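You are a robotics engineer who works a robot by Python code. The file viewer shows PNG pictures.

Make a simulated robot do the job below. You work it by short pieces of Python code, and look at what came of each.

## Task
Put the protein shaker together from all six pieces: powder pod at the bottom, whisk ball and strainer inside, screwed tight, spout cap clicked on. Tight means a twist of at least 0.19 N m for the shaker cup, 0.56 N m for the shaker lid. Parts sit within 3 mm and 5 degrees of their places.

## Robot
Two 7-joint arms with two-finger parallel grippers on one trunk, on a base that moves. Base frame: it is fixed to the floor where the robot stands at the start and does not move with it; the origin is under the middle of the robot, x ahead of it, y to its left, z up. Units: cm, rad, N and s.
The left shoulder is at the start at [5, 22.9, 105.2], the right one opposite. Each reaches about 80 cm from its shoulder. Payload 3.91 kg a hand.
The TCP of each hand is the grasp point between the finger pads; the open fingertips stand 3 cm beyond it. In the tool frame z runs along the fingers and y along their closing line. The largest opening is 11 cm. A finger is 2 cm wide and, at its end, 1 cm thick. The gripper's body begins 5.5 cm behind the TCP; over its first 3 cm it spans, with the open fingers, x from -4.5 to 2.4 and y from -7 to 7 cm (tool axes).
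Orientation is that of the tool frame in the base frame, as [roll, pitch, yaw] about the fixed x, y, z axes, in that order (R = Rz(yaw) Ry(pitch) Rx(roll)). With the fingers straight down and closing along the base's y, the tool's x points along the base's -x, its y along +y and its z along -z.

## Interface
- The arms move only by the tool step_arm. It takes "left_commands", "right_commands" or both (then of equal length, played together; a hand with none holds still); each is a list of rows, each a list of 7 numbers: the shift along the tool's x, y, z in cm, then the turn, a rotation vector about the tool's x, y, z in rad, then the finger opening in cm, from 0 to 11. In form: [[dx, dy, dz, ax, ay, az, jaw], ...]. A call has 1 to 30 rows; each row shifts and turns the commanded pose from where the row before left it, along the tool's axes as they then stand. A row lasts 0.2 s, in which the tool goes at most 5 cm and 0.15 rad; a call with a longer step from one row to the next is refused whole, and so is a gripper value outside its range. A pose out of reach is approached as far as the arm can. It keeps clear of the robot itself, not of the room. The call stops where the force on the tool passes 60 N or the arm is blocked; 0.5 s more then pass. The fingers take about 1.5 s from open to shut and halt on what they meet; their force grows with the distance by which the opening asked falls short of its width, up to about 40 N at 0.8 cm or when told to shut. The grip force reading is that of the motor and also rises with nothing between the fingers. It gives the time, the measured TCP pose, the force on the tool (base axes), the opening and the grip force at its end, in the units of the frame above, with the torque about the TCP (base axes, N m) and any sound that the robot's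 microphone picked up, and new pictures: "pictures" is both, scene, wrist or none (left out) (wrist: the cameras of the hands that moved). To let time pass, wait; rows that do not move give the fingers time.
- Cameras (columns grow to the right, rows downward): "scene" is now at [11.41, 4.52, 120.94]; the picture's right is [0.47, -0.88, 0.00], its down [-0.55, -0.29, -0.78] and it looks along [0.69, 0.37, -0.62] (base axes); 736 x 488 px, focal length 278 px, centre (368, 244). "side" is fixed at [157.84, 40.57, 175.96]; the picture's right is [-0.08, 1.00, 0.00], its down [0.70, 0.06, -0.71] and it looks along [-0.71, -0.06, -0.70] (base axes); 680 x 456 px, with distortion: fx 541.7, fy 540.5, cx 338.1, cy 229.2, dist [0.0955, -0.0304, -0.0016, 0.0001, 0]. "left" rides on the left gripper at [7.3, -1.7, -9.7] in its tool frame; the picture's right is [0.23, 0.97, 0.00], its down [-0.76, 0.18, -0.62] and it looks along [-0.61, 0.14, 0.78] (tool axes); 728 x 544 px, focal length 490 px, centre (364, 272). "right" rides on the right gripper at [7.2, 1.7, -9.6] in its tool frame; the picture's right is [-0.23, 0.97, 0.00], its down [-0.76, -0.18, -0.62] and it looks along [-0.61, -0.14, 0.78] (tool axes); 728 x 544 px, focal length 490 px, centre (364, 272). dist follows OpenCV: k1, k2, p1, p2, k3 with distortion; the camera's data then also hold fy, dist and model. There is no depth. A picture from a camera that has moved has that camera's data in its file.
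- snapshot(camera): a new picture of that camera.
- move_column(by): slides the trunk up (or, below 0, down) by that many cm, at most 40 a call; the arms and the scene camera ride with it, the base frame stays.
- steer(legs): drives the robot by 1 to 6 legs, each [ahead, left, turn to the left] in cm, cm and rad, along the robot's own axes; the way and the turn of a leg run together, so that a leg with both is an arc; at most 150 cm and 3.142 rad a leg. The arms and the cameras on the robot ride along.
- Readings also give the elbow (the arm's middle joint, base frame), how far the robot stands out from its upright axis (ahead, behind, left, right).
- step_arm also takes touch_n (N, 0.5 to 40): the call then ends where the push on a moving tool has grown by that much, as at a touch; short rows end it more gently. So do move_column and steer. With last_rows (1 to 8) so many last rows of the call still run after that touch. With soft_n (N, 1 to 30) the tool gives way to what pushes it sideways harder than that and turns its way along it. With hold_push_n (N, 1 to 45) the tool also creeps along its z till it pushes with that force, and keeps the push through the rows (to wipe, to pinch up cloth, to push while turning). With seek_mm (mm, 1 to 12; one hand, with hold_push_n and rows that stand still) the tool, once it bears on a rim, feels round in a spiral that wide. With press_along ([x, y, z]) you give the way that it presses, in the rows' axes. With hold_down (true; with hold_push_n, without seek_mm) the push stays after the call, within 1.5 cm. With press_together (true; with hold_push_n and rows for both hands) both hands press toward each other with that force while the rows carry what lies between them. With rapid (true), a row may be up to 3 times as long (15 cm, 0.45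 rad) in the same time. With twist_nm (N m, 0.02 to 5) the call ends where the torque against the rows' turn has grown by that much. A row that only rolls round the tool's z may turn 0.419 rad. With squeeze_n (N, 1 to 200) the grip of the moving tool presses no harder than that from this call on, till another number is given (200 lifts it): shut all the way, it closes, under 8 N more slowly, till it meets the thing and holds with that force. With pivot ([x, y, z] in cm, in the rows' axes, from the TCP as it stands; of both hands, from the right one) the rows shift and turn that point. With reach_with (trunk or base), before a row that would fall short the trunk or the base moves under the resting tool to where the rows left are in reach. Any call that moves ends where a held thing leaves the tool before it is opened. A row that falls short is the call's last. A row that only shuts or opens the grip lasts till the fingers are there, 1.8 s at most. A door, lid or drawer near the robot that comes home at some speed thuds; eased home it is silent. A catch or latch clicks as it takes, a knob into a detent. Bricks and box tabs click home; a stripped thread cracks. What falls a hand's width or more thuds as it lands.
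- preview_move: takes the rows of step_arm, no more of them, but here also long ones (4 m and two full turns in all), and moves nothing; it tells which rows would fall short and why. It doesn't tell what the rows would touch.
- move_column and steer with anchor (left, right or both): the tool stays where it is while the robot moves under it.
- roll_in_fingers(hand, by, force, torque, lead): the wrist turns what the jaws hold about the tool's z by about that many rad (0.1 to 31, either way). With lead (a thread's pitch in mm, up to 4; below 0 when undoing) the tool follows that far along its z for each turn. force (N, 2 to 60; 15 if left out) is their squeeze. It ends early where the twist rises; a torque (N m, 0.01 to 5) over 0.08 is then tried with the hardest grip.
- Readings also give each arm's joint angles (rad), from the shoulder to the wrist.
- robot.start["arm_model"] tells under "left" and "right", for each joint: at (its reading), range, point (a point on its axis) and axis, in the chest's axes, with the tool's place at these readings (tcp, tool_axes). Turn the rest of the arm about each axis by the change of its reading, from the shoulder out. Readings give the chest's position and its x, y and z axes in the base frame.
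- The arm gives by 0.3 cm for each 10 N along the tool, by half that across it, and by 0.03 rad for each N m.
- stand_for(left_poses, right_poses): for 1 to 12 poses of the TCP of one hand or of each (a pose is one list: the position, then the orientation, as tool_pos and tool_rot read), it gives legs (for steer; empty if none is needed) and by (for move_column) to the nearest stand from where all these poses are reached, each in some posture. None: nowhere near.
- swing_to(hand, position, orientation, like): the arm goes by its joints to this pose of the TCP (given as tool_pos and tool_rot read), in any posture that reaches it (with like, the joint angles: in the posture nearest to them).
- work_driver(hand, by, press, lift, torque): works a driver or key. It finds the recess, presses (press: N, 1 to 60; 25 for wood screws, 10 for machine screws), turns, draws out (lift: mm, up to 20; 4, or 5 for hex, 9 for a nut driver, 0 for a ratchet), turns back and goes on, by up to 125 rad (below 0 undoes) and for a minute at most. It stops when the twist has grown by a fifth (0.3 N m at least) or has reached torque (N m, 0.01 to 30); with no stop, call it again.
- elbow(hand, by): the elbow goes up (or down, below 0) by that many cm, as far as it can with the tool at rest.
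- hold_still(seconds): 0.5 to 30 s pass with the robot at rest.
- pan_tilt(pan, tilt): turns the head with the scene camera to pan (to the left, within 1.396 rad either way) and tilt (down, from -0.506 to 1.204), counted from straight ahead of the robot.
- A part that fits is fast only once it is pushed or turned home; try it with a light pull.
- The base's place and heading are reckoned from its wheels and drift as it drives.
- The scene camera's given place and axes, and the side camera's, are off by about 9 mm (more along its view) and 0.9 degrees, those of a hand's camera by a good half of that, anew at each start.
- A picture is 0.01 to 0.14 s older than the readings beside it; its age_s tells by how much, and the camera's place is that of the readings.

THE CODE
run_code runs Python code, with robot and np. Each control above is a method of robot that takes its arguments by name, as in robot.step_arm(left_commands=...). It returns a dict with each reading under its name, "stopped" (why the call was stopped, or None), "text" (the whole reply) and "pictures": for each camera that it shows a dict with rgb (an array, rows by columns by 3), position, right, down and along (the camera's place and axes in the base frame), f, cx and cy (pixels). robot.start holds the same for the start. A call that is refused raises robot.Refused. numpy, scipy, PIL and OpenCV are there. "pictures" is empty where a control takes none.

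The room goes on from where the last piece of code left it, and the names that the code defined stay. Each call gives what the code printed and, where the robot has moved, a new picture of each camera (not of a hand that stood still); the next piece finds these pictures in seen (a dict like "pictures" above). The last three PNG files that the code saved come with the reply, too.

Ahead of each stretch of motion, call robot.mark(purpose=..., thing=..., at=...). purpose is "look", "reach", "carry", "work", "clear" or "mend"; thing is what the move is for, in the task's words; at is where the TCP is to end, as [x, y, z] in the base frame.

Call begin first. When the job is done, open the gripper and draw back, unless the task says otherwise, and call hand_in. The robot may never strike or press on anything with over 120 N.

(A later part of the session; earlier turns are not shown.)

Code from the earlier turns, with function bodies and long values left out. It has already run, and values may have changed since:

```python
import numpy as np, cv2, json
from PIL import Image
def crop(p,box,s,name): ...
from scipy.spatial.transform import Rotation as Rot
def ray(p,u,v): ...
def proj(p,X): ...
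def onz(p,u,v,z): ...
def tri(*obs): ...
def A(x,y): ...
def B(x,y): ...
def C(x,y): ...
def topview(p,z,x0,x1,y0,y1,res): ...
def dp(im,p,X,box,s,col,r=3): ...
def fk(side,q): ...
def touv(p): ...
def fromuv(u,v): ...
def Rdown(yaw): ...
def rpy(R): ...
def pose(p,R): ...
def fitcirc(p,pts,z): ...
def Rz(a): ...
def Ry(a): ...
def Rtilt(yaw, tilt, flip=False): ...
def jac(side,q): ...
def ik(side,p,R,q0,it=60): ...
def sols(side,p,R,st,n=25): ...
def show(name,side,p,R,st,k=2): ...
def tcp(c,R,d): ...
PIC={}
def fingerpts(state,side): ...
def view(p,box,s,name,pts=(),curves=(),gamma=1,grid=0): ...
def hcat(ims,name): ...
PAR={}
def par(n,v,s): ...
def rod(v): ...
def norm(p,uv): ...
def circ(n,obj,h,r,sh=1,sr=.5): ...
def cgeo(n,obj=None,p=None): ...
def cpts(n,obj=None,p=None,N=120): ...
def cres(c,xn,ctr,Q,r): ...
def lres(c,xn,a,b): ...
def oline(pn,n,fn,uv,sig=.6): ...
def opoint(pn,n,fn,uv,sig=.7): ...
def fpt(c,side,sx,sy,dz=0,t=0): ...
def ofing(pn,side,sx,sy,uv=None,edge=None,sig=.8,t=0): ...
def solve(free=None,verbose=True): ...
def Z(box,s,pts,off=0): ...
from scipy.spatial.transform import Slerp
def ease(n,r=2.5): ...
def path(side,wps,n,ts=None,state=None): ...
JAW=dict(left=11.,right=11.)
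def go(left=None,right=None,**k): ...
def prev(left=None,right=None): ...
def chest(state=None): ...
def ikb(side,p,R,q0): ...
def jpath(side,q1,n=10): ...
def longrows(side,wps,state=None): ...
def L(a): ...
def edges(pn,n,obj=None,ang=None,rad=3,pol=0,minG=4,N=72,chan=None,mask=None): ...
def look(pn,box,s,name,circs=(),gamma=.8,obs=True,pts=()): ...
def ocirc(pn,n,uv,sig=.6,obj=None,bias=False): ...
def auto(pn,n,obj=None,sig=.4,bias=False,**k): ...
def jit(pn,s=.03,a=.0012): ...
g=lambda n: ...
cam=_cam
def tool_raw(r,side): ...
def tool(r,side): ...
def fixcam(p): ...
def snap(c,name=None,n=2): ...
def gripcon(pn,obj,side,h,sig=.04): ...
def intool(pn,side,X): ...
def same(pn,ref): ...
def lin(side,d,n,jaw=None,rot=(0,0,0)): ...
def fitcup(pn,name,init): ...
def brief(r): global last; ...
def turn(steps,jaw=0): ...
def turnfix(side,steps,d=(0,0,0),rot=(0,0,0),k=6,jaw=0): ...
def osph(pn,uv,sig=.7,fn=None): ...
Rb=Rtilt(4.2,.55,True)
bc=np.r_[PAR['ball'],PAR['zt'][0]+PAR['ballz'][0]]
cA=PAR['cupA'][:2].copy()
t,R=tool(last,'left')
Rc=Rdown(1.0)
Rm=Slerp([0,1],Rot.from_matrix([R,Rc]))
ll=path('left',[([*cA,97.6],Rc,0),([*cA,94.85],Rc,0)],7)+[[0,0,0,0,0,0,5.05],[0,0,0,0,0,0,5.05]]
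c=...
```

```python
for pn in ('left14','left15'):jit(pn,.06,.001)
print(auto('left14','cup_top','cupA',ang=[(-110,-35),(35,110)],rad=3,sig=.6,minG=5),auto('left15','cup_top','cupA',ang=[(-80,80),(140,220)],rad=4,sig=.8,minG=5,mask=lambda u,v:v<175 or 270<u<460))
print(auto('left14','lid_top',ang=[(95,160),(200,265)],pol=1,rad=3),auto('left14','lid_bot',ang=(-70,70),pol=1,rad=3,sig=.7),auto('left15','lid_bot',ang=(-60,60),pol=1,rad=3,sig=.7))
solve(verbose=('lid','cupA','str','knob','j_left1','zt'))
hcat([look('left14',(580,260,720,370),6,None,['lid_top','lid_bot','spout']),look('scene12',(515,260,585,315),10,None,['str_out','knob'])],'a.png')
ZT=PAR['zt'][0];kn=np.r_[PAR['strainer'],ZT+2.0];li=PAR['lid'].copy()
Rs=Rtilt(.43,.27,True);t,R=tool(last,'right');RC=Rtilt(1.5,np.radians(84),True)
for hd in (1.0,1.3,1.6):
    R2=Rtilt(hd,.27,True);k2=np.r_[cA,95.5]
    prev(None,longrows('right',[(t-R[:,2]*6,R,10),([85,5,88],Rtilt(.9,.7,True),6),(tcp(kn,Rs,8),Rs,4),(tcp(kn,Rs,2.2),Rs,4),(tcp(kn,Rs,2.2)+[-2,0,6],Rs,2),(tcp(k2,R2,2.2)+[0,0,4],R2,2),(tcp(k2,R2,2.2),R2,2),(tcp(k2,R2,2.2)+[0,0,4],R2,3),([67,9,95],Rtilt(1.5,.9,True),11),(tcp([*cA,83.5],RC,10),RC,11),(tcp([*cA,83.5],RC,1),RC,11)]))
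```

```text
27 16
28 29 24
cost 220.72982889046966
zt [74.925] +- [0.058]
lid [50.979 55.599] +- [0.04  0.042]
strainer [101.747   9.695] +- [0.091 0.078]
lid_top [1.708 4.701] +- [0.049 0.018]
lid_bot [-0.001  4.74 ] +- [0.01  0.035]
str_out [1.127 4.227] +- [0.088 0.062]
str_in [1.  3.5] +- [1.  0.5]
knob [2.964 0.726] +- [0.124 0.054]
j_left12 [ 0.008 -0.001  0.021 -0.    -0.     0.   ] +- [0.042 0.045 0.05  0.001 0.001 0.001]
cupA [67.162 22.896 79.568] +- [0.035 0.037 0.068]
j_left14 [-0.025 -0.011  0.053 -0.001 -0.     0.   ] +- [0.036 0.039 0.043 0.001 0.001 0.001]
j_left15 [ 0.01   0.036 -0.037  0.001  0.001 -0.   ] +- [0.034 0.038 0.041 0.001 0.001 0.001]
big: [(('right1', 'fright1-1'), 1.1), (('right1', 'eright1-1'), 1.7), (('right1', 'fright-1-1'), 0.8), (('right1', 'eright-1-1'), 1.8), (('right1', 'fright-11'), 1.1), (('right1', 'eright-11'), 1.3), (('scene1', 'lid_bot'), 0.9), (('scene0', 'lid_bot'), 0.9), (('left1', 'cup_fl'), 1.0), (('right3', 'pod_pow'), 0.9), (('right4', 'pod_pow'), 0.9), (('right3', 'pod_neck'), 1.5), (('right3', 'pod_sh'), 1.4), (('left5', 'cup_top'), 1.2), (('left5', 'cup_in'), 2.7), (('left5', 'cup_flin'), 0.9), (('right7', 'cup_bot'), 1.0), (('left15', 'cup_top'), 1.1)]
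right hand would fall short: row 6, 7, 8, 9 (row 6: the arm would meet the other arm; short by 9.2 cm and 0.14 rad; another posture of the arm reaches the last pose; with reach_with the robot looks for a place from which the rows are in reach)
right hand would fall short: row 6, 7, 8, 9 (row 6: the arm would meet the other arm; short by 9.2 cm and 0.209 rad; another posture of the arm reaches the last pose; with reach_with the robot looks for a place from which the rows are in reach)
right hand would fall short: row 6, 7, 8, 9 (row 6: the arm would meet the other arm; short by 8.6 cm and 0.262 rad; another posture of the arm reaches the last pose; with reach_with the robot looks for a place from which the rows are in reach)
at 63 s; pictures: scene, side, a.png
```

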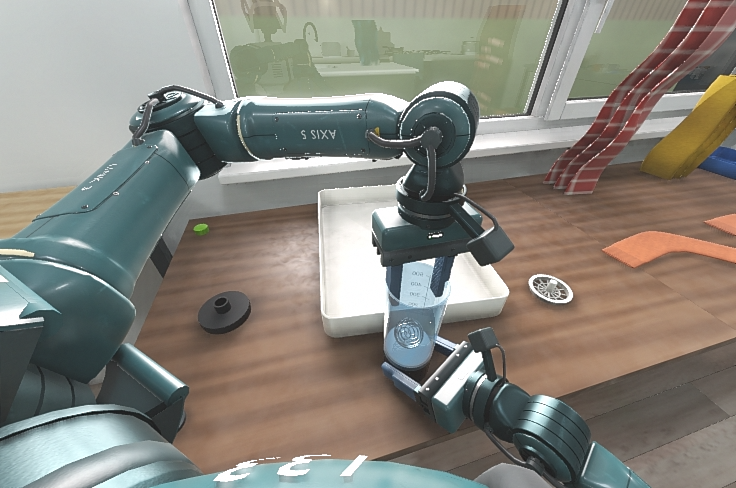

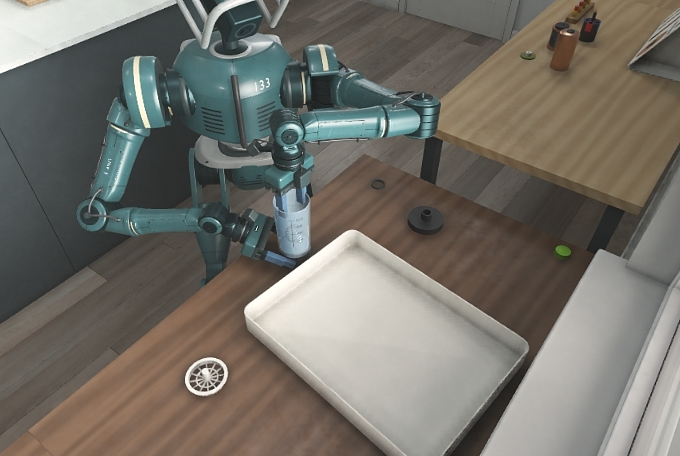

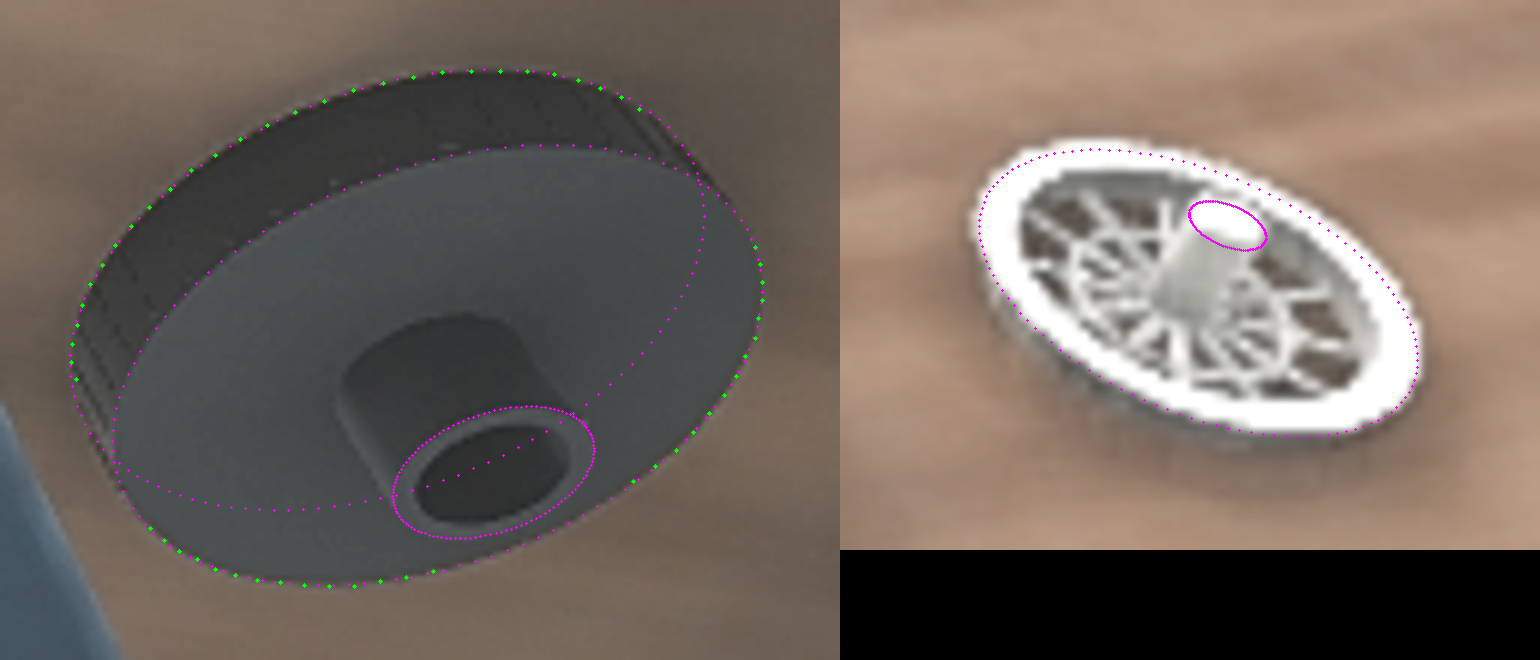

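```python
tl_,Rl_=tool(last,'left');Rl=Rdown(2.9)
for hd in (.8,1.1,1.4):
    R2=Rtilt(hd,.27,True);k2=np.r_[cA,95.5]
    rw=longrows('right',[(t-R[:,2]*6,R,10),([85,5,88],Rtilt(.9,.7,True),6),(tcp(kn,Rs,8),Rs,4),(tcp(kn,Rs,2.2),Rs,4),(tcp(kn,Rs,2.2)+[-2,0,6],Rs,2),(tcp(k2,R2,2.2)+[0,0,3],R2,2),(tcp(k2,R2,2.2),R2,2),(tcp(k2,R2,2.2)+[0,0,4],R2,3),([67,9,95],Rtilt(1.5,.9,True),11),(tcp([*cA,83.5],RC,10),RC,11),(tcp([*cA,83.5],RC,1),RC,11)])
    lw=longrows('left',[(tl_+[0,0,5],Rl_,5),([*li,84],Rl,11)]+[([*li,78.2],Rl,11)]*9)
    prev(lw,rw)
JAW['right']=10
rr=[[0,0,0,0,0,0,10]]+path('right',[(t-R[:,2]*7.5+[0,0,.3],R,10),([80,6.5,87],Rtilt(1.05,.8,True),7),(tcp(kn,Rs,8),Rs,4)],18,ts=[.2,.55,1])
ll=[[0,0,0,0,0,0,5.05]]+path('left',[(tl_+[0,0,4.5],Rl_,5.05),([62,34,97],Rdown(1.7),8),([*li,84],Rl,11)],18,ts=[.15,.45,1])
prev(ll,rr)
```

```text
every row is in reach
every row is in reach
every row is in reach
right max step 3.55 cm 0.111 rad
left max step 3.39 cm 0.144 rad
every row is in reach
at 63 s; pictures: scene, side
```

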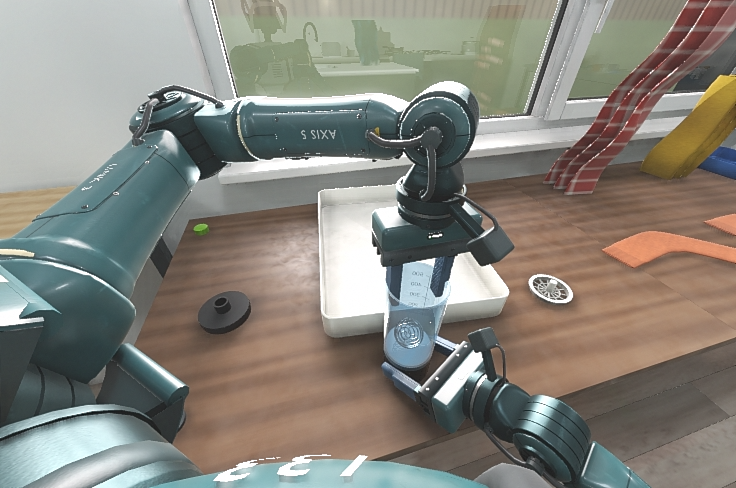

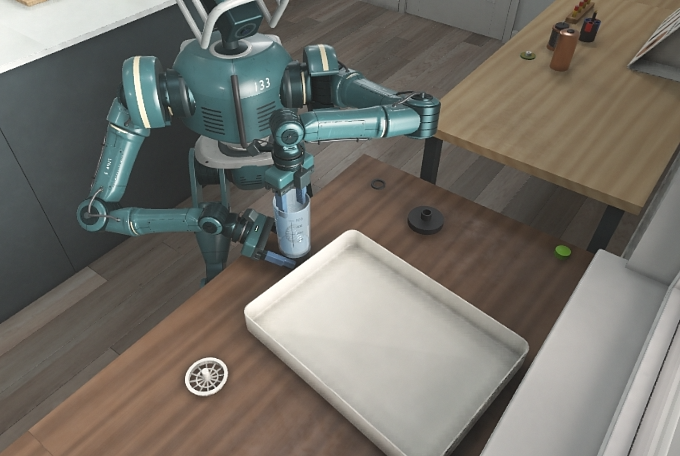

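```python
def handpts(w,side):
    P=[[sx,sy*(w/2+tt),z] for sx in(-1,1) for sy in(-1,1) for z in(3,1.5,.3,-1.5,-3.5,-5.5) for tt in(0,1 if z>1 else 1.5)]
    P+=[[x,y,z] for x in(-2.4,2.4) for y in np.linspace(-7,7,7) for z in(-5.5,-9)]+[[-4.5,y,z] for y in(-1.5,1.5) for z in(-5.5,-9)]
    s=-1.9 if side=='left' else 1.9
    return np.array(P+[[8.4+a,s+b,-11+c] for a in(-1.8,1.8) for b in(-1.5,1.5) for c in(-1.8,1.8)])
def clear(side,rows,ztop=94.3,rc=4.25):
    p,R=tool(last,side);out=[]
    for r_ in rows:
        p=p+R@r_[:3];R=R@rod(r_[3:6]);X=handpts(max(r_[6],0) if r_[6]>0 else last[side+'_gripper_width'],side)@R.T+p
        dc=np.maximum(np.linalg.norm(X[:,:2]-cA,axis=1)-rc,X[:,2]-ztop).min()
        uv=np.array([touv(x) for x in X]);dt=np.max([19-.11*(uv[:,0]-35)-uv[:,1],33+.11*(uv[:,1]-19)-uv[:,0],uv[:,0]-69.5-.11*(uv[:,1]-16),X[:,2]-80.7],0).min()
        out.append([dc,dt,X[:,2].min()-75])
    print(side,'cup/tray/table\n',np.array(out).T.round(1));return np.array(out)
o=clear('right',rr);o2=clear('left',ll)
assert o[:,0].min()>.5 and o[:,1:].min()>.7 and o2[5:].min()>1
robot.mark(purpose='reach',thing='strainer',at=L(tcp(kn,Rs,2.2)))
r=go(ll,rr)
for c in ('scene','left','right','side'):snap(c,c+'16')
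look('right16',(240,0,520,260),4.5,'a.png',['str_out','knob'])
look('left16',(200,0,560,300),3.5,'b.png',['lid_top','lid_bot','spout'],gamma=.6)
```

```text
right cup/tray/table
 [[ 0.7  0.7  0.8  1.8  3.2  3.7  4.2  5.1  7.1  9.5 11.7 12.4 13.7 15.3 16.6 18.2 20.2 22.  23. ]
 [ 2.1  2.9  4.4  6.2  7.7  9.1  9.8  9.9  9.5  8.8  7.7  6.6  5.1  4.2  2.9  4.5  6.   7.3  7.7]
 [ 1.5  1.8  2.5  3.5  4.4  5.3  6.4  7.4  8.4  9.   9.2  9.   8.8  8.6  8.3  7.9  7.3  6.8  6.5]]
left cup/tray/table
 [[-1.6 -1.5  0.3  1.9  2.   1.6  1.1  2.4  5.8  7.6 10.3  9.2  8.4 11.7 15.2 18.9 22.7 24.6 25.5]
 [11.1 12.  13.9 15.5 15.6 15.2 14.7 14.1 13.4 12.7 11.7 10.6  9.3  7.8 10.1 11.7 12.  13.2 12.5]
 [16.8 17.7 19.6 21.2 21.3 20.9 20.4 19.8 19.1 18.4 17.4 16.3 15.  13.5 11.9 10.1  8.2  6.7  6. ]]
clock: 67.2 | left_tool_pos: [50.74, 55.37, 84.17] | left_tool_rot: [-3.14, -0.007, -0.241] | left_contact_force: [-0.4, -0.5, -0.1] | left_wrist_torque: [-0.03, -0.03, 0.0] | left_gripper_width: 10.99 | left_gripper_force: 0.1 | left_joint angles: [1.56, 1.789, -1.628, 2.142, -1.607, 1.508, -0.147] | left_elbow: [20.55, 56.32, 105.13] 
right_tool_pos: [99.96, 8.75, 84.62] | right_tool_rot: [-3.139, -0.267, 0.431] | right_contact_force: [0.8, 0.0, -0.5] | right_wrist_torque: [0.0, -0.03, 0.0] | right_gripper_width: 4.16 | right_gripper_force: 0.0 | right_joint angles: [1.279, 0.255, -1.023, 1.005, -2.183, 1.55, 0.431] | right_elbow: [75.11, -14.55, 97.39] | left joints allow a turn about the tool's z of: [2.793, -3.142] | right joints allow a turn about the tool's z of: [2.793, -3.491] | chest position: [34.32, 4.36, 104.88] | stops so far: 1
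at 67 s; pictures: scene, right, left, side, a.png, b.png
```

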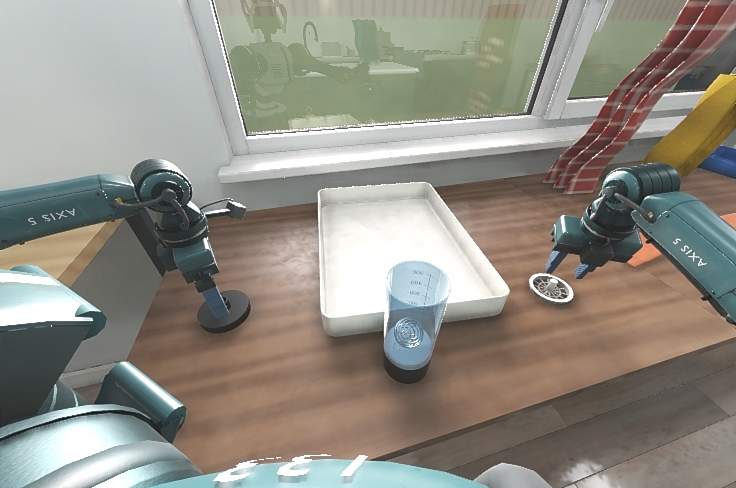

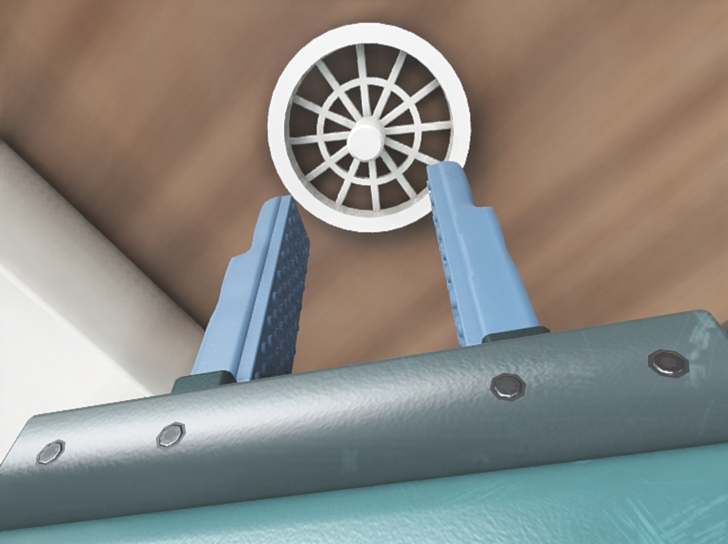

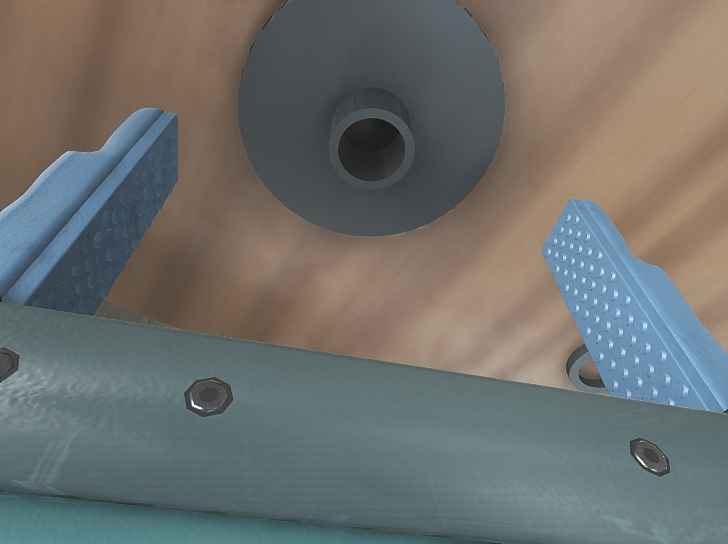

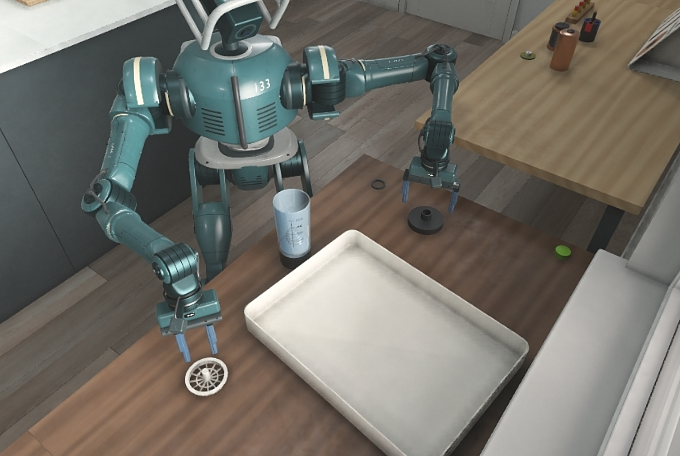

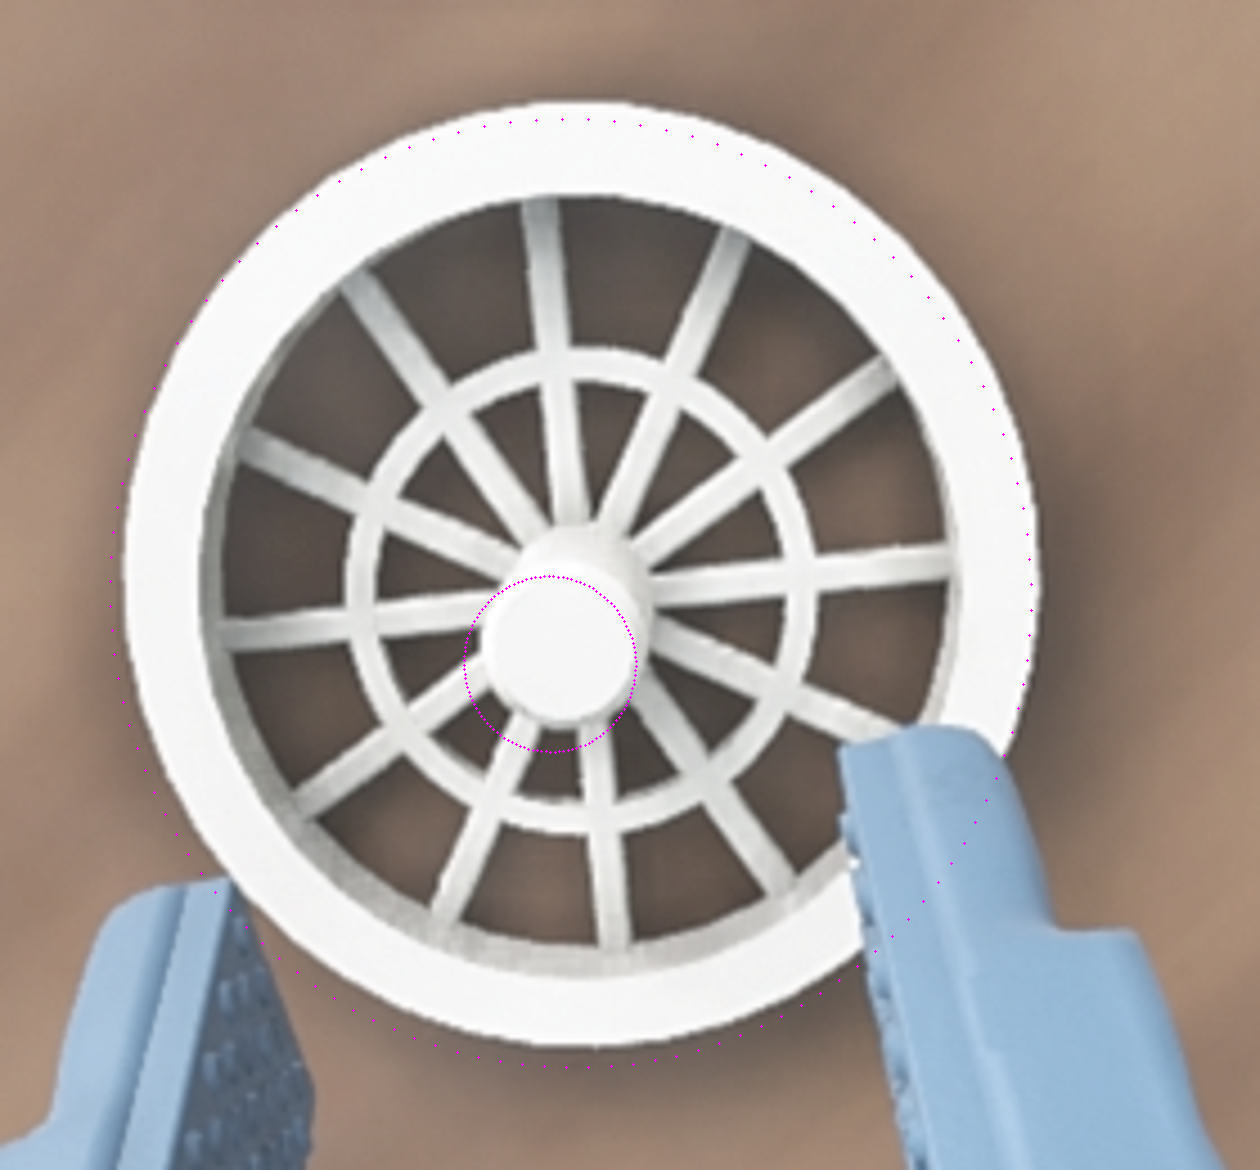

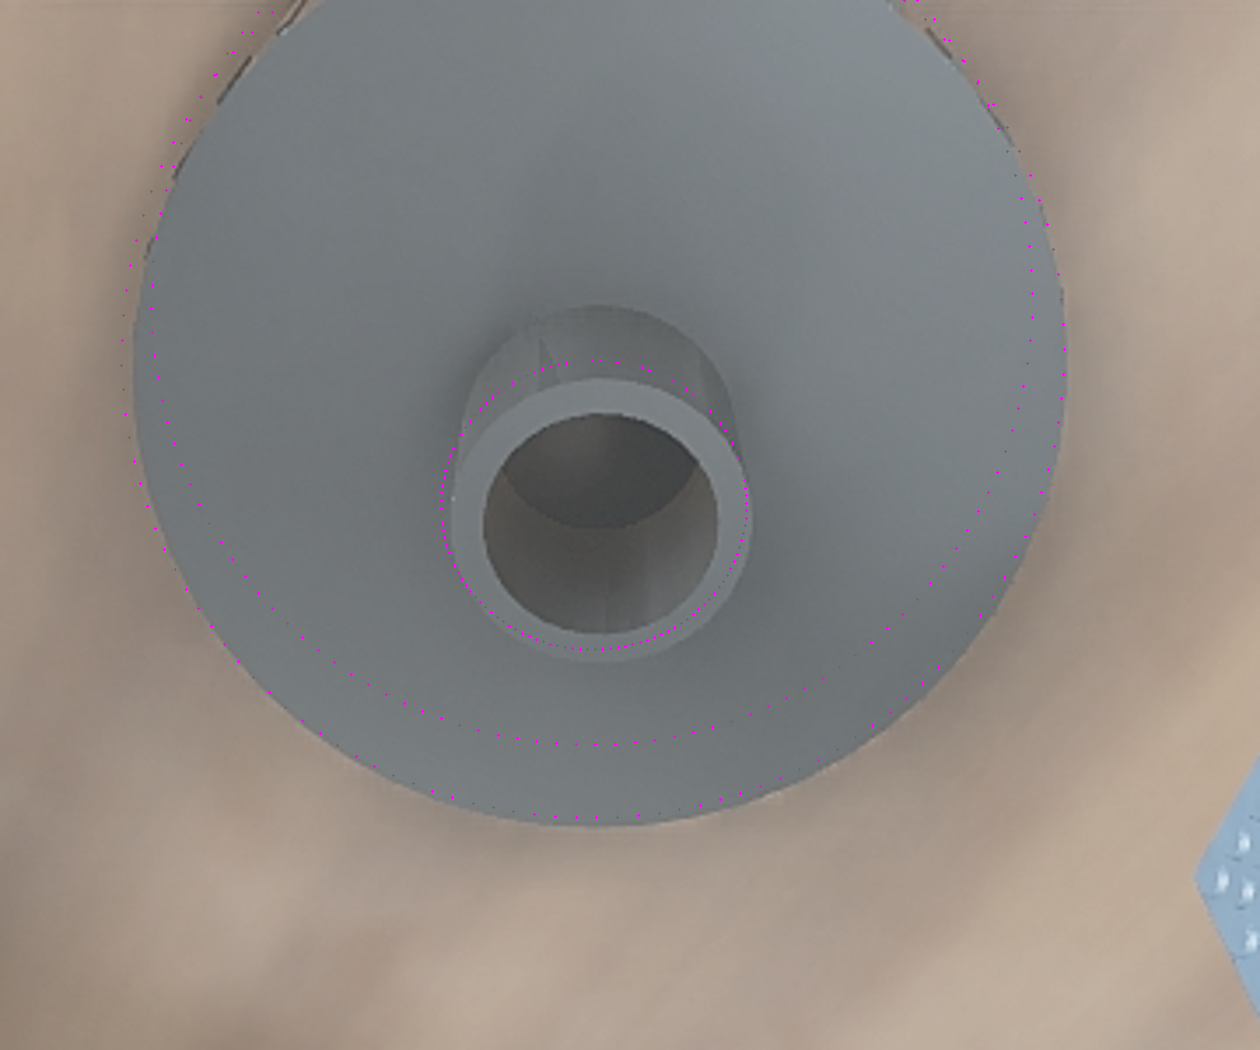

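```python
for pn in ('left16','right16','scene16'):jit(pn,.06,.001)
circ('spout_in','lid',3.7,1.1);circ('spout_base','lid',1.7,1.4,.02);circ('str_ring','strainer',.25,2.1,.2)
print(auto('right16','str_out',pol=-1,rad=7,mask=lambda u,v:not(u>425 and v>155) and not(u<297 and v>190)),auto('left16','lid_top',pol=1,rad=5,ang=(85,275)))
b=(240,0)
ocirc('right16','knob',Z(b,4.5,[(481,640),(560,720),(637,640),(562,562),(505,697)]))
ocirc('right16','str_in',Z(b,4.5,[(585,194),(198,570),(580,980),(963,580),(860,320),(310,305)]))
ocirc('right16','str_ring',Z(b,4.5,[(361,560),(610,365),(800,520),(545,815),(770,720),(380,690),(490,380)]))
b=(200,0)
ocirc('left16','spout',Z(b,3.5,[(450,520),(600,378),(753,520),(600,662),(495,418),(708,620)]),sig=.5)
ocirc('left16','spout_base',Z(b,3.5,[(600,305),(520,330),(680,330)]),sig=.8)
ocirc('left14','spout',Z((580,260),6,[(392,505),(590,450),(520,410),(455,541)]),sig=.8)
par('cupB',PAR['cupA'],np.array([.3,.3,.05]))
print(auto('scene16','cup_top','cupB',ang=(100,260),pol=1,rad=2.5,sig=.8),auto('side16','cup_top','cupB',ang=(100,260),pol=-1,rad=2,sig=.8))
solve(verbose=('lid','spout','cupA','cupB','cup_top','str','knob','j_left16','j_right16','zt','cam_r','cam_l'))
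```

```text
61 39
26 33
cost 233.99898527985613
cam_left [-0.309  0.35   0.604 -0.001 -0.003  0.003] +- [0.019 0.035 0.039 0.001 0.001 0.001]
cam_right [ 0.129  0.12  -1.041  0.004 -0.011  0.003] +- [0.036 0.046 0.046 0.002 0.002 0.002]
zt [74.939] +- [0.051]
lid [50.943 55.575] +- [0.037 0.036]
strainer [101.858   9.663] +- [0.058 0.051]
cup_top [14.822  4.238] +- [0.047 0.013]
lid_top [1.702 4.702] +- [0.047 0.015]
lid_bot [-0.001  4.745] +- [0.01  0.034]
spout [3.726 1.399] +- [0.054 0.009]
str_out [1.104 4.192] +- [0.08  0.021]
str_in [1.126 3.503] +- [0.134 0.024]
knob [2.934 0.659] +- [0.102 0.012]
cupA [67.161 22.885 79.576] +- [0.034 0.036 0.061]
j_left16 [ 0.097  0.038 -0.01   0.    -0.    -0.   ] +- [0.044 0.038 0.048 0.001 0.001 0.001]
j_right16 [-0.056  0.015  0.021  0.     0.    -0.   ] +- [0.057 0.049 0.06  0.001 0.001 0.001]
spout_in [3.7 1.1] +- [1.  0.5]
spout_base [1.7   1.382] +- [0.02  0.025]
str_ring [0.217 2.139] +- [0.12  0.017]
cupB [67.115 22.852 79.546] +- [0.1   0.086 0.047]
big: [(('left1', 'eleft-11'), 0.8), (('right1', 'fright1-1'), 1.1), (('right1', 'eright1-1'), 1.9), (('right1', 'fright-1-1'), 0.9), (('right1', 'eright-1-1'), 1.9), (('right1', 'fright-11'), 1.1), (('right1', 'eright-11'), 1.4), (('scene1', 'lid_bot'), 0.9), (('scene0', 'lid_bot'), 0.9), (('left1', 'cup_fl'), 1.0), (('right3', 'pod_pow'), 0.9), (('right4', 'pod_pow'), 0.9), (('right3', 'pod_neck'), 1.5), (('right3', 'pod_sh'), 1.4), (('left5', 'cup_top'), 1.2), (('left5', 'cup_in'), 2.7), (('left5', 'cup_flin'), 1.0), (('right7', 'cup_bot'), 1.0), (('left15', 'cup_top'), 1.1)]
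at 67 s; pictures: none, as the robot has not moved
```

```python
kn=np.r_[PAR['strainer']+[.03,0],76.9];li=PAR['lid']-[.05,.02]
rr=path('right',[(tcp(kn,Rs,2.0),Rs,3)],7);ll=path('left',[([*li,81],Rl,11),([*li,78.3],Rl,11)],7)
r=go(ll,rr)
for c in ('left','right'):snap(c,c+'17');jit(c+'17',.08,.001)
for it in range(2):
    print(auto('right17','str_out',pol=-1,rad=7-3*it,minG=10,mask=lambda u,v:v<200),auto('left17','lid_top',pol=1,rad=6-3*it,ang=(85,275)),auto('left17','spout',pol=-1,rad=6-3*it,ang=(-70,70),minG=2),auto('left17','lid_bot',pol=1,rad=6-3*it,ang=(-35,35),sig=.8))
    solve(['j_left17','j_right17'],False)
solve(verbose=('lid','spout','str','knob','j_left17','j_right17','zt'))
print(intool('left17','left',cgeo('lid_bot')[0]),intool('right17','right',np.r_[PAR['strainer'],76.9]))
look('right17',(200,30,540,370),3.5,'a.png',['str_out','knob','str_in'])
look('left17',(150,0,600,370),3,'b.png',['lid_top','lid_bot','spout'],gamma=.6)
```

```text
right max step 1.14 cm 0.001 rad
left max step 1.11 cm 0.002 rad
clock: 69.1 | left_tool_pos: [51.11, 55.84, 78.38] | left_tool_rot: [3.141, 0.006, -0.244] | left_contact_force: [0.4, -0.5, 1.1] | left_wrist_torque: [-0.03, -0.02, 0.03] | left_gripper_width: 10.99 | left_gripper_force: 0.0 | left_joint angles: [1.452, 1.738, -1.733, 2.093, -1.696, 1.326, -0.136] | left_elbow: [22.23, 56.77, 104.99] 
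right_tool_pos: [101.33, 9.39, 79.03] | right_tool_rot: [3.137, -0.271, 0.434] | right_contact_force: [-0.9, 0.1, 0.6] | right_wrist_torque: [-0.01, 0.0, 0.02] | right_gripper_width: 3.06 | right_gripper_force: 0.0 | right_joint angles: [1.237, 0.188, -1.059, 0.831, -2.213, 1.405, 0.365] | right_elbow: [74.38, -12.76, 95.87] | left joints allow a turn about the tool's z of: [2.793, -3.142] | right joints allow a turn about the tool's z of: [2.793, -3.316] | chest position: [34.32, 4.38, 104.88] | stops so far: 1

34 30 29 6
34 31 28 10
cost 239.91036636013746
zt [74.918] +- [0.05]
lid [50.929 55.564] +- [0.034 0.032]
strainer [101.848   9.652] +- [0.05  0.044]
lid_top [1.729 4.704] +- [0.042 0.014]
lid_bot [-0.003  4.712] +- [0.01  0.022]
spout [3.748 1.399] +- [0.046 0.006]
str_out [1.114 4.194] +- [0.078 0.02 ]
str_in [1.137 3.505] +- [0.133 0.023]
knob [2.946 0.659] +- [0.101 0.012]
spout_in [3.7 1.1] +- [1.  0.5]
spout_base [1.7   1.377] +- [0.02  0.023]
str_ring [0.224 2.14 ] +- [0.119 0.017]
j_left17 [ 0.069  0.03   0.048  0.    -0.    -0.   ] +- [0.038 0.035 0.039 0.001 0.001 0.001]
j_right17 [ 0.024  0.014  0.027  0.    -0.    -0.   ] +- [0.05  0.044 0.053 0.001 0.001 0.001]
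big: [(('left1', 'eleft-11'), 1.0), (('right1', 'fright1-1'), 1.1), (('right1', 'eright1-1'), 1.9), (('right1', 'fright-1-1'), 0.9), (('right1', 'eright-1-1'), 1.8), (('right1', 'fright-11'), 1.1), (('right1', 'eright-11'), 1.4), (('scene1', 'lid_bot'), 0.9), (('scene0', 'lid_bot'), 0.9), (('left1', 'cup_fl'), 1.0), (('right3', 'pod_pow'), 0.9), (('right4', 'pod_pow'), 0.9), (('right3', 'pod_neck'), 1.5), (('right3', 'pod_sh'), 1.4), (('left5', 'cup_top'), 1.2), (('left5', 'cup_in'), 2.7), (('left5', 'cup_flin'), 1.0), (('right7', 'cup_bot'), 1.0), (('left15', 'cup_top'), 1.1)]
[-0.103  0.228  3.412] [-0.037 -0.041  2.162]
at 69 s; pictures: scene, right, left, side, a.png, b.png
```

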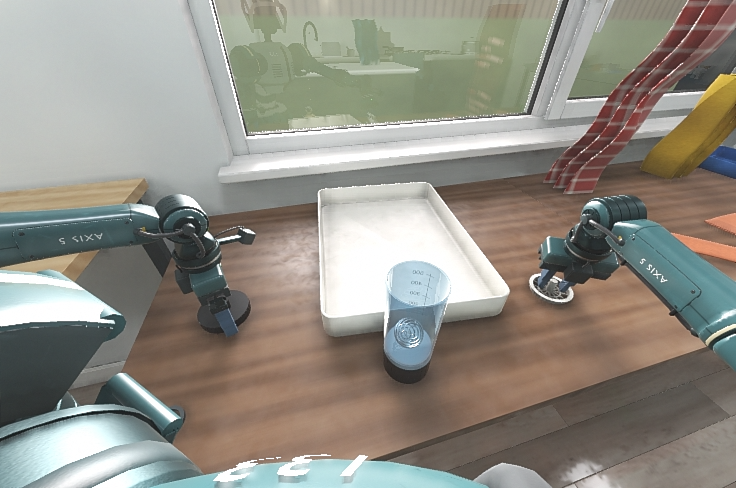

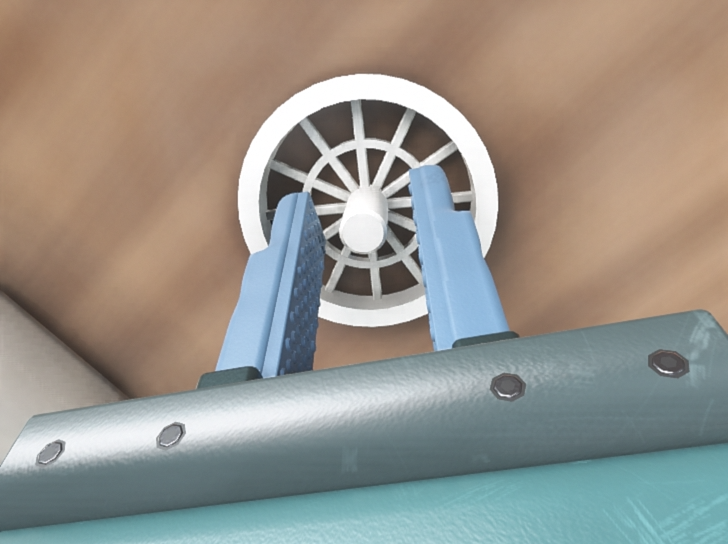

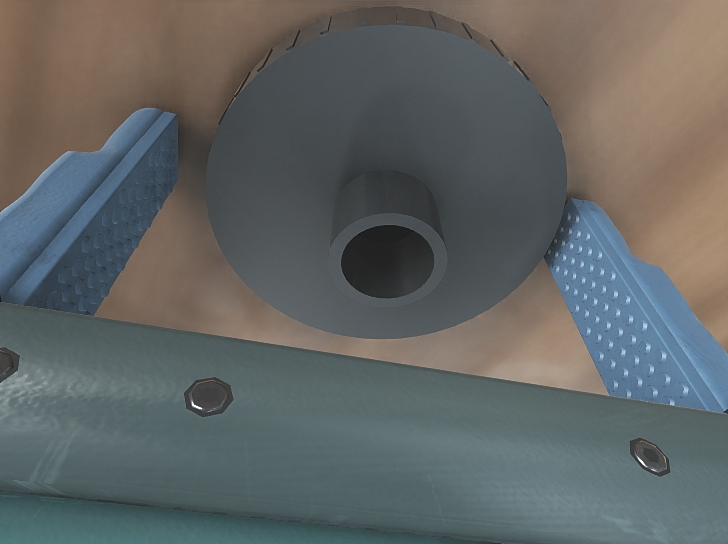

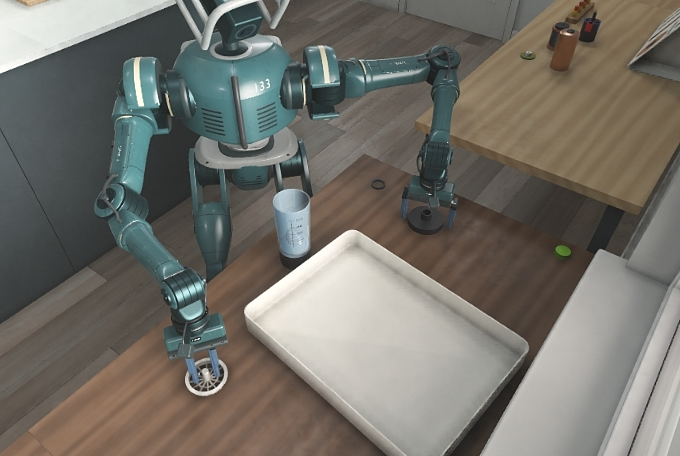

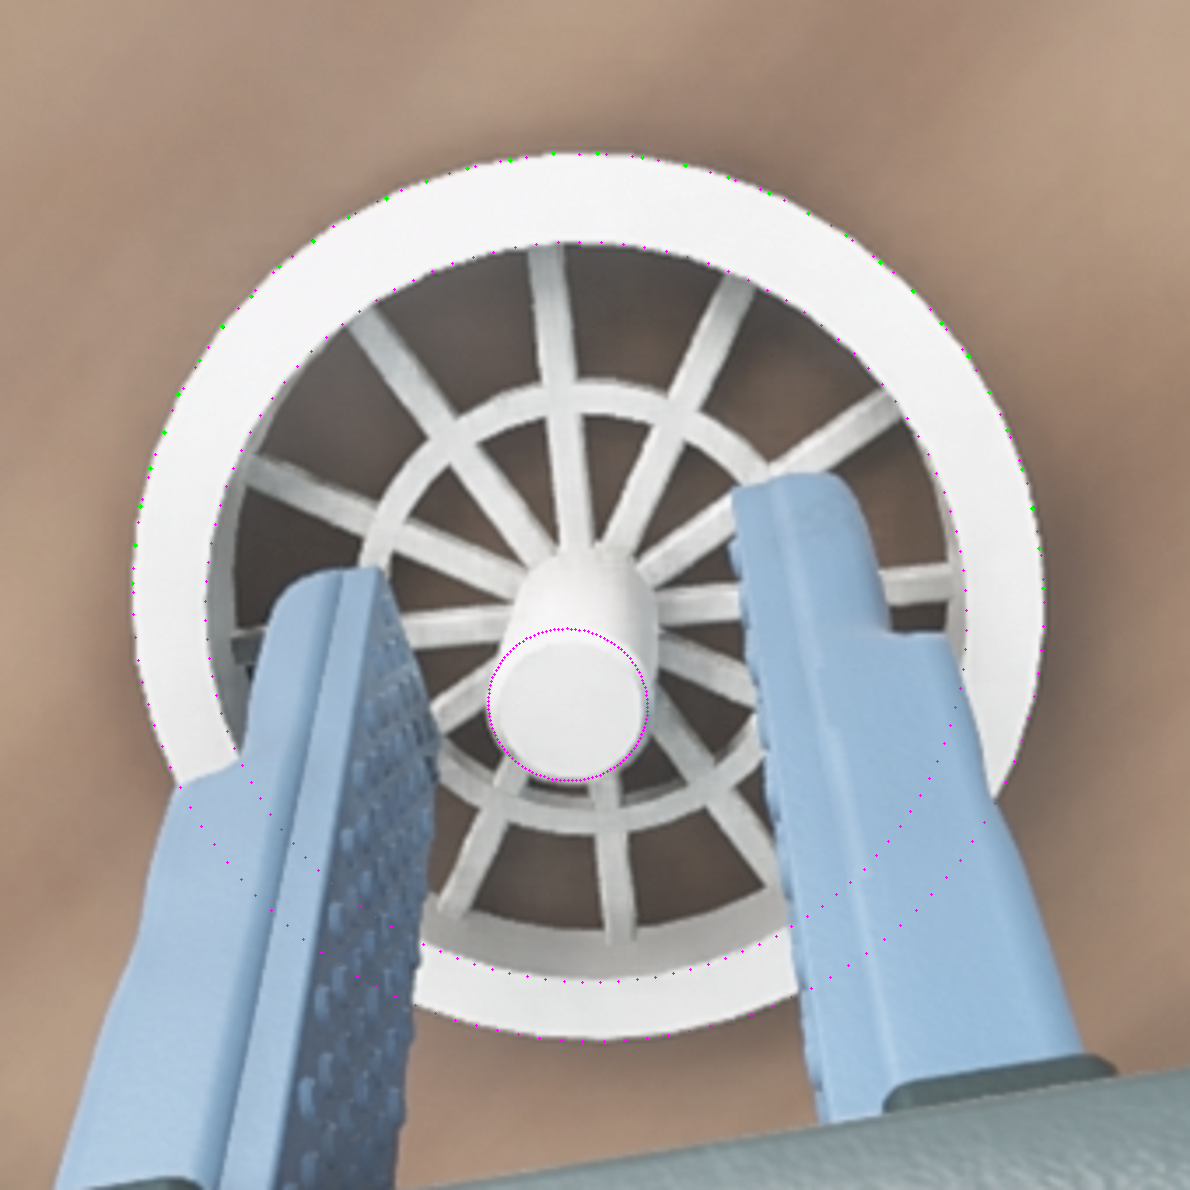

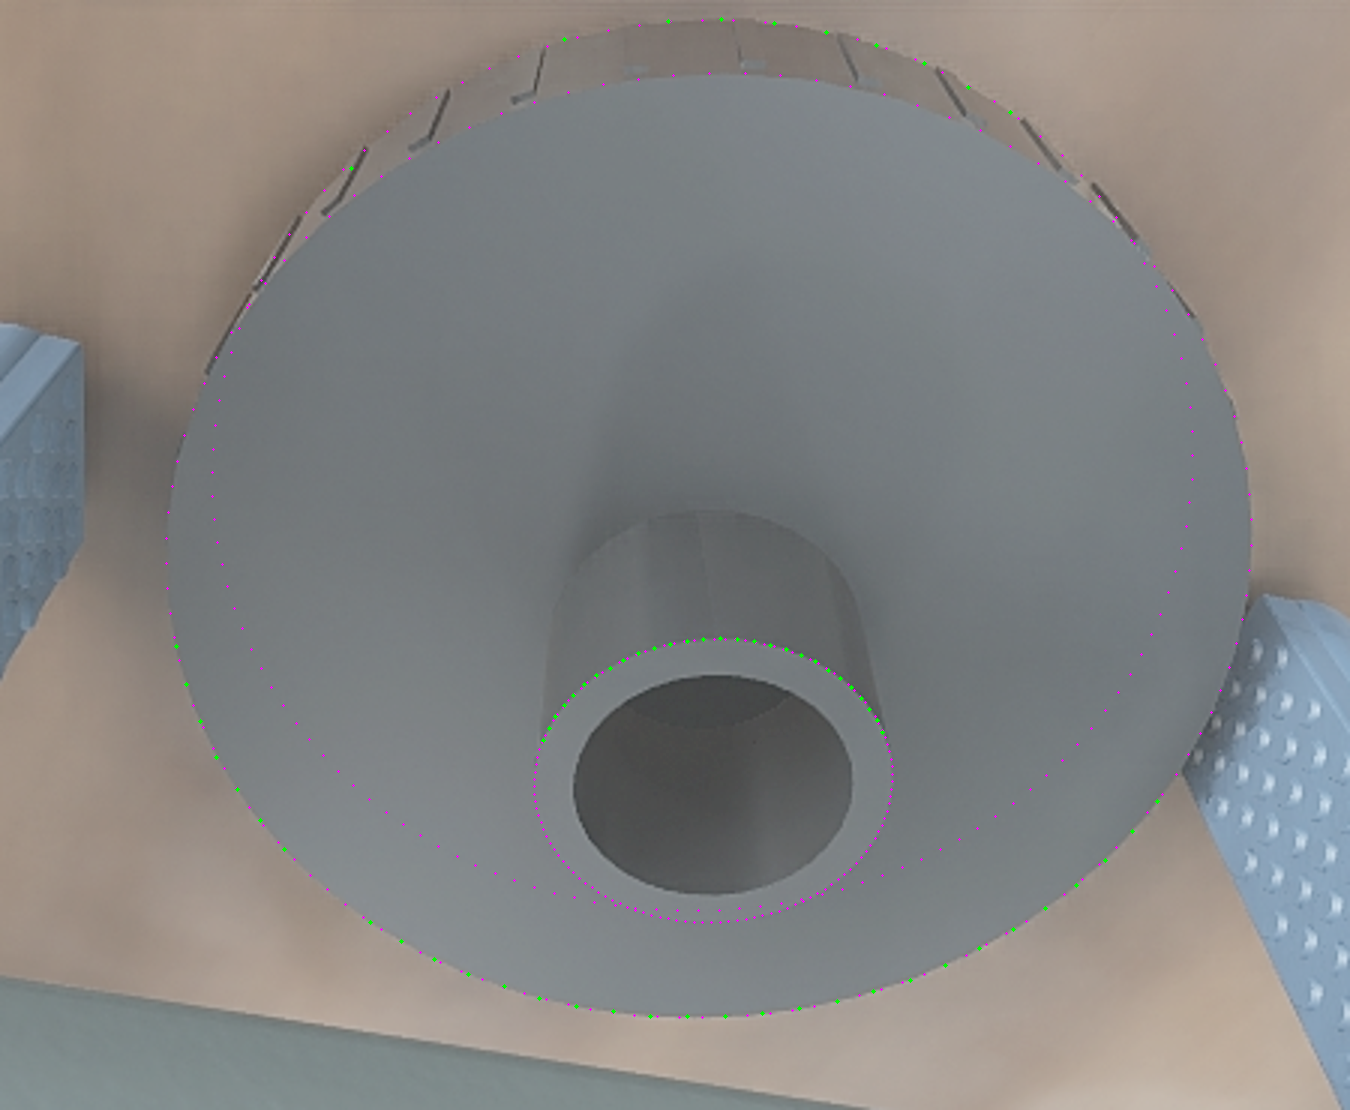

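```python
sb=intool('right17','right',cgeo('str_out')[0]);sb[1]=0   # flange centre in the tool frame
r=go([[-.1,.15,.1,0,0,0,10.4],[0,0,0,0,0,0,0]],[[0,0,0,0,0,0,2.2],[0,0,0,0,0,0,0]],squeeze_n=20)
assert 1<r['right_gripper_width']<1.6
for c in ('left','right'):snap(c,c+'18')
t,R=tool(last,'right');cB=np.array([67.14,22.87]);ZR=94.37
R2=Rz(.67)@R;goal=np.r_[cB,ZR+1.11+.8]-R2@sb
robot.mark(purpose='carry',thing='strainer',at=L(goal-[0,0,1.75]))
rr=path('right',[(t+[-.6,0,4],R,0),([88,12,94.5],Rz(.25)@R,0),([74,18.5,100.3],Rz(.55)@R,0),(goal,R2,0)],17,ts=[.1,.48,.82,1])
clear('right',rr);prev(None,rr)
r=go(right=rr)
for c in ('scene','right','side'):snap(c,c+'19')
t,R=tool(last,'right');par('strH',t+R@sb-[0,0,1.114],.5);print(PAR['strH'])
look('right19',(200,0,540,340),3.5,'a.png',[('str_out','strH'),('cup_top','cupB'),('cup_ft','cupB')])
hcat([look('scene19',(370,230,480,330),8,None,[('str_out','strH'),('cup_top','cupB')],gamma=2),look('side19',(260,170,325,240),11,None,[('str_out','strH'),('cup_top','cupB')],gamma=1.2)],'b.png')
```

```text
clock: 70.4 | left_tool_pos: [50.95, 55.53, 78.12] | left_tool_rot: [3.141, 0.006, -0.244] | left_contact_force: [-0.5, 0.0, 0.3] | left_wrist_torque: [0.0, 0.02, 0.03] | left_gripper_width: 9.28 | left_gripper_force: 18.9 | left_joint angles: [1.449, 1.742, -1.735, 2.096, -1.698, 1.323, -0.134] | left_elbow: [22.23, 56.77, 104.99] 
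right_tool_pos: [101.33, 9.36, 79.02] | right_tool_rot: [3.135, -0.27, 0.426] | right_contact_force: [-0.5, 0.2, -0.2] | right_wrist_torque: [0.02, 0.0, 0.01] | right_gripper_width: 1.27 | right_gripper_force: 19.9 | right_joint angles: [1.237, 0.188, -1.059, 0.833, -2.215, 1.405, 0.374] | right_elbow: [74.38, -12.76, 95.87] | left joints allow a turn about the tool's z of: [2.793, -3.142] | right joints allow a turn about the tool's z of: [2.793, -3.316] | chest position: [34.33, 4.38, 104.88] | stops so far: 1

right max step 3.38 cm 0.058 rad
right cup/tray/table
 [[24.2 23.9 23.1 21.5 19.3 16.7 14.  11.4  9.3  7.5  8.8  5.8  3.3  2.8  2.5  2.1  1.8]
 [ 4.5  5.9  7.8  7.8  6.6  6.9  8.7 10.3 11.8 13.4 14.7 15.8 16.4 16.4 16.1 15.7 15.4]
 [ 1.8  3.8  6.2  8.4 10.6 12.6 14.4 16.  17.5 19.1 20.4 21.5 22.1 22.1 21.8 21.4 21.1]]
every row is in reach
clock: 74.2 | left_tool_pos: [50.95, 55.54, 78.12] | left_tool_rot: [3.141, 0.006, -0.244] | left_contact_force: [0.3, 0.1, 1.0] | left_wrist_torque: [-0.02, 0.02, -0.02] | left_gripper_width: 9.28 | left_gripper_force: 19.4 | left_joint angles: [1.56, 1.744, -1.84, 2.094, -1.712, 1.335, -0.136] | left_elbow: [21.73, 56.63, 104.55] 
right_tool_pos: [66.76, 22.27, 99.18] | right_tool_rot: [3.139, -0.277, 1.096] | right_contact_force: [-0.5, -0.6, -0.5] | right_wrist_torque: [0.0, -0.01, 0.04] | right_gripper_width: 1.27 | right_gripper_force: 20.1 | right_joint angles: [1.635, 0.072, -1.234, 1.799, -1.649, 1.716, 0.878] | right_elbow: [74.97, -8.64, 107.78] | right joints allow a turn about the tool's z of: [2.094, -3.84] | chest position: [34.2, 4.34, 105.23] | stops so far: 1

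[67.051 22.72  95.128]
at 74 s; pictures: scene, right, left, side, a.png, b.png
```

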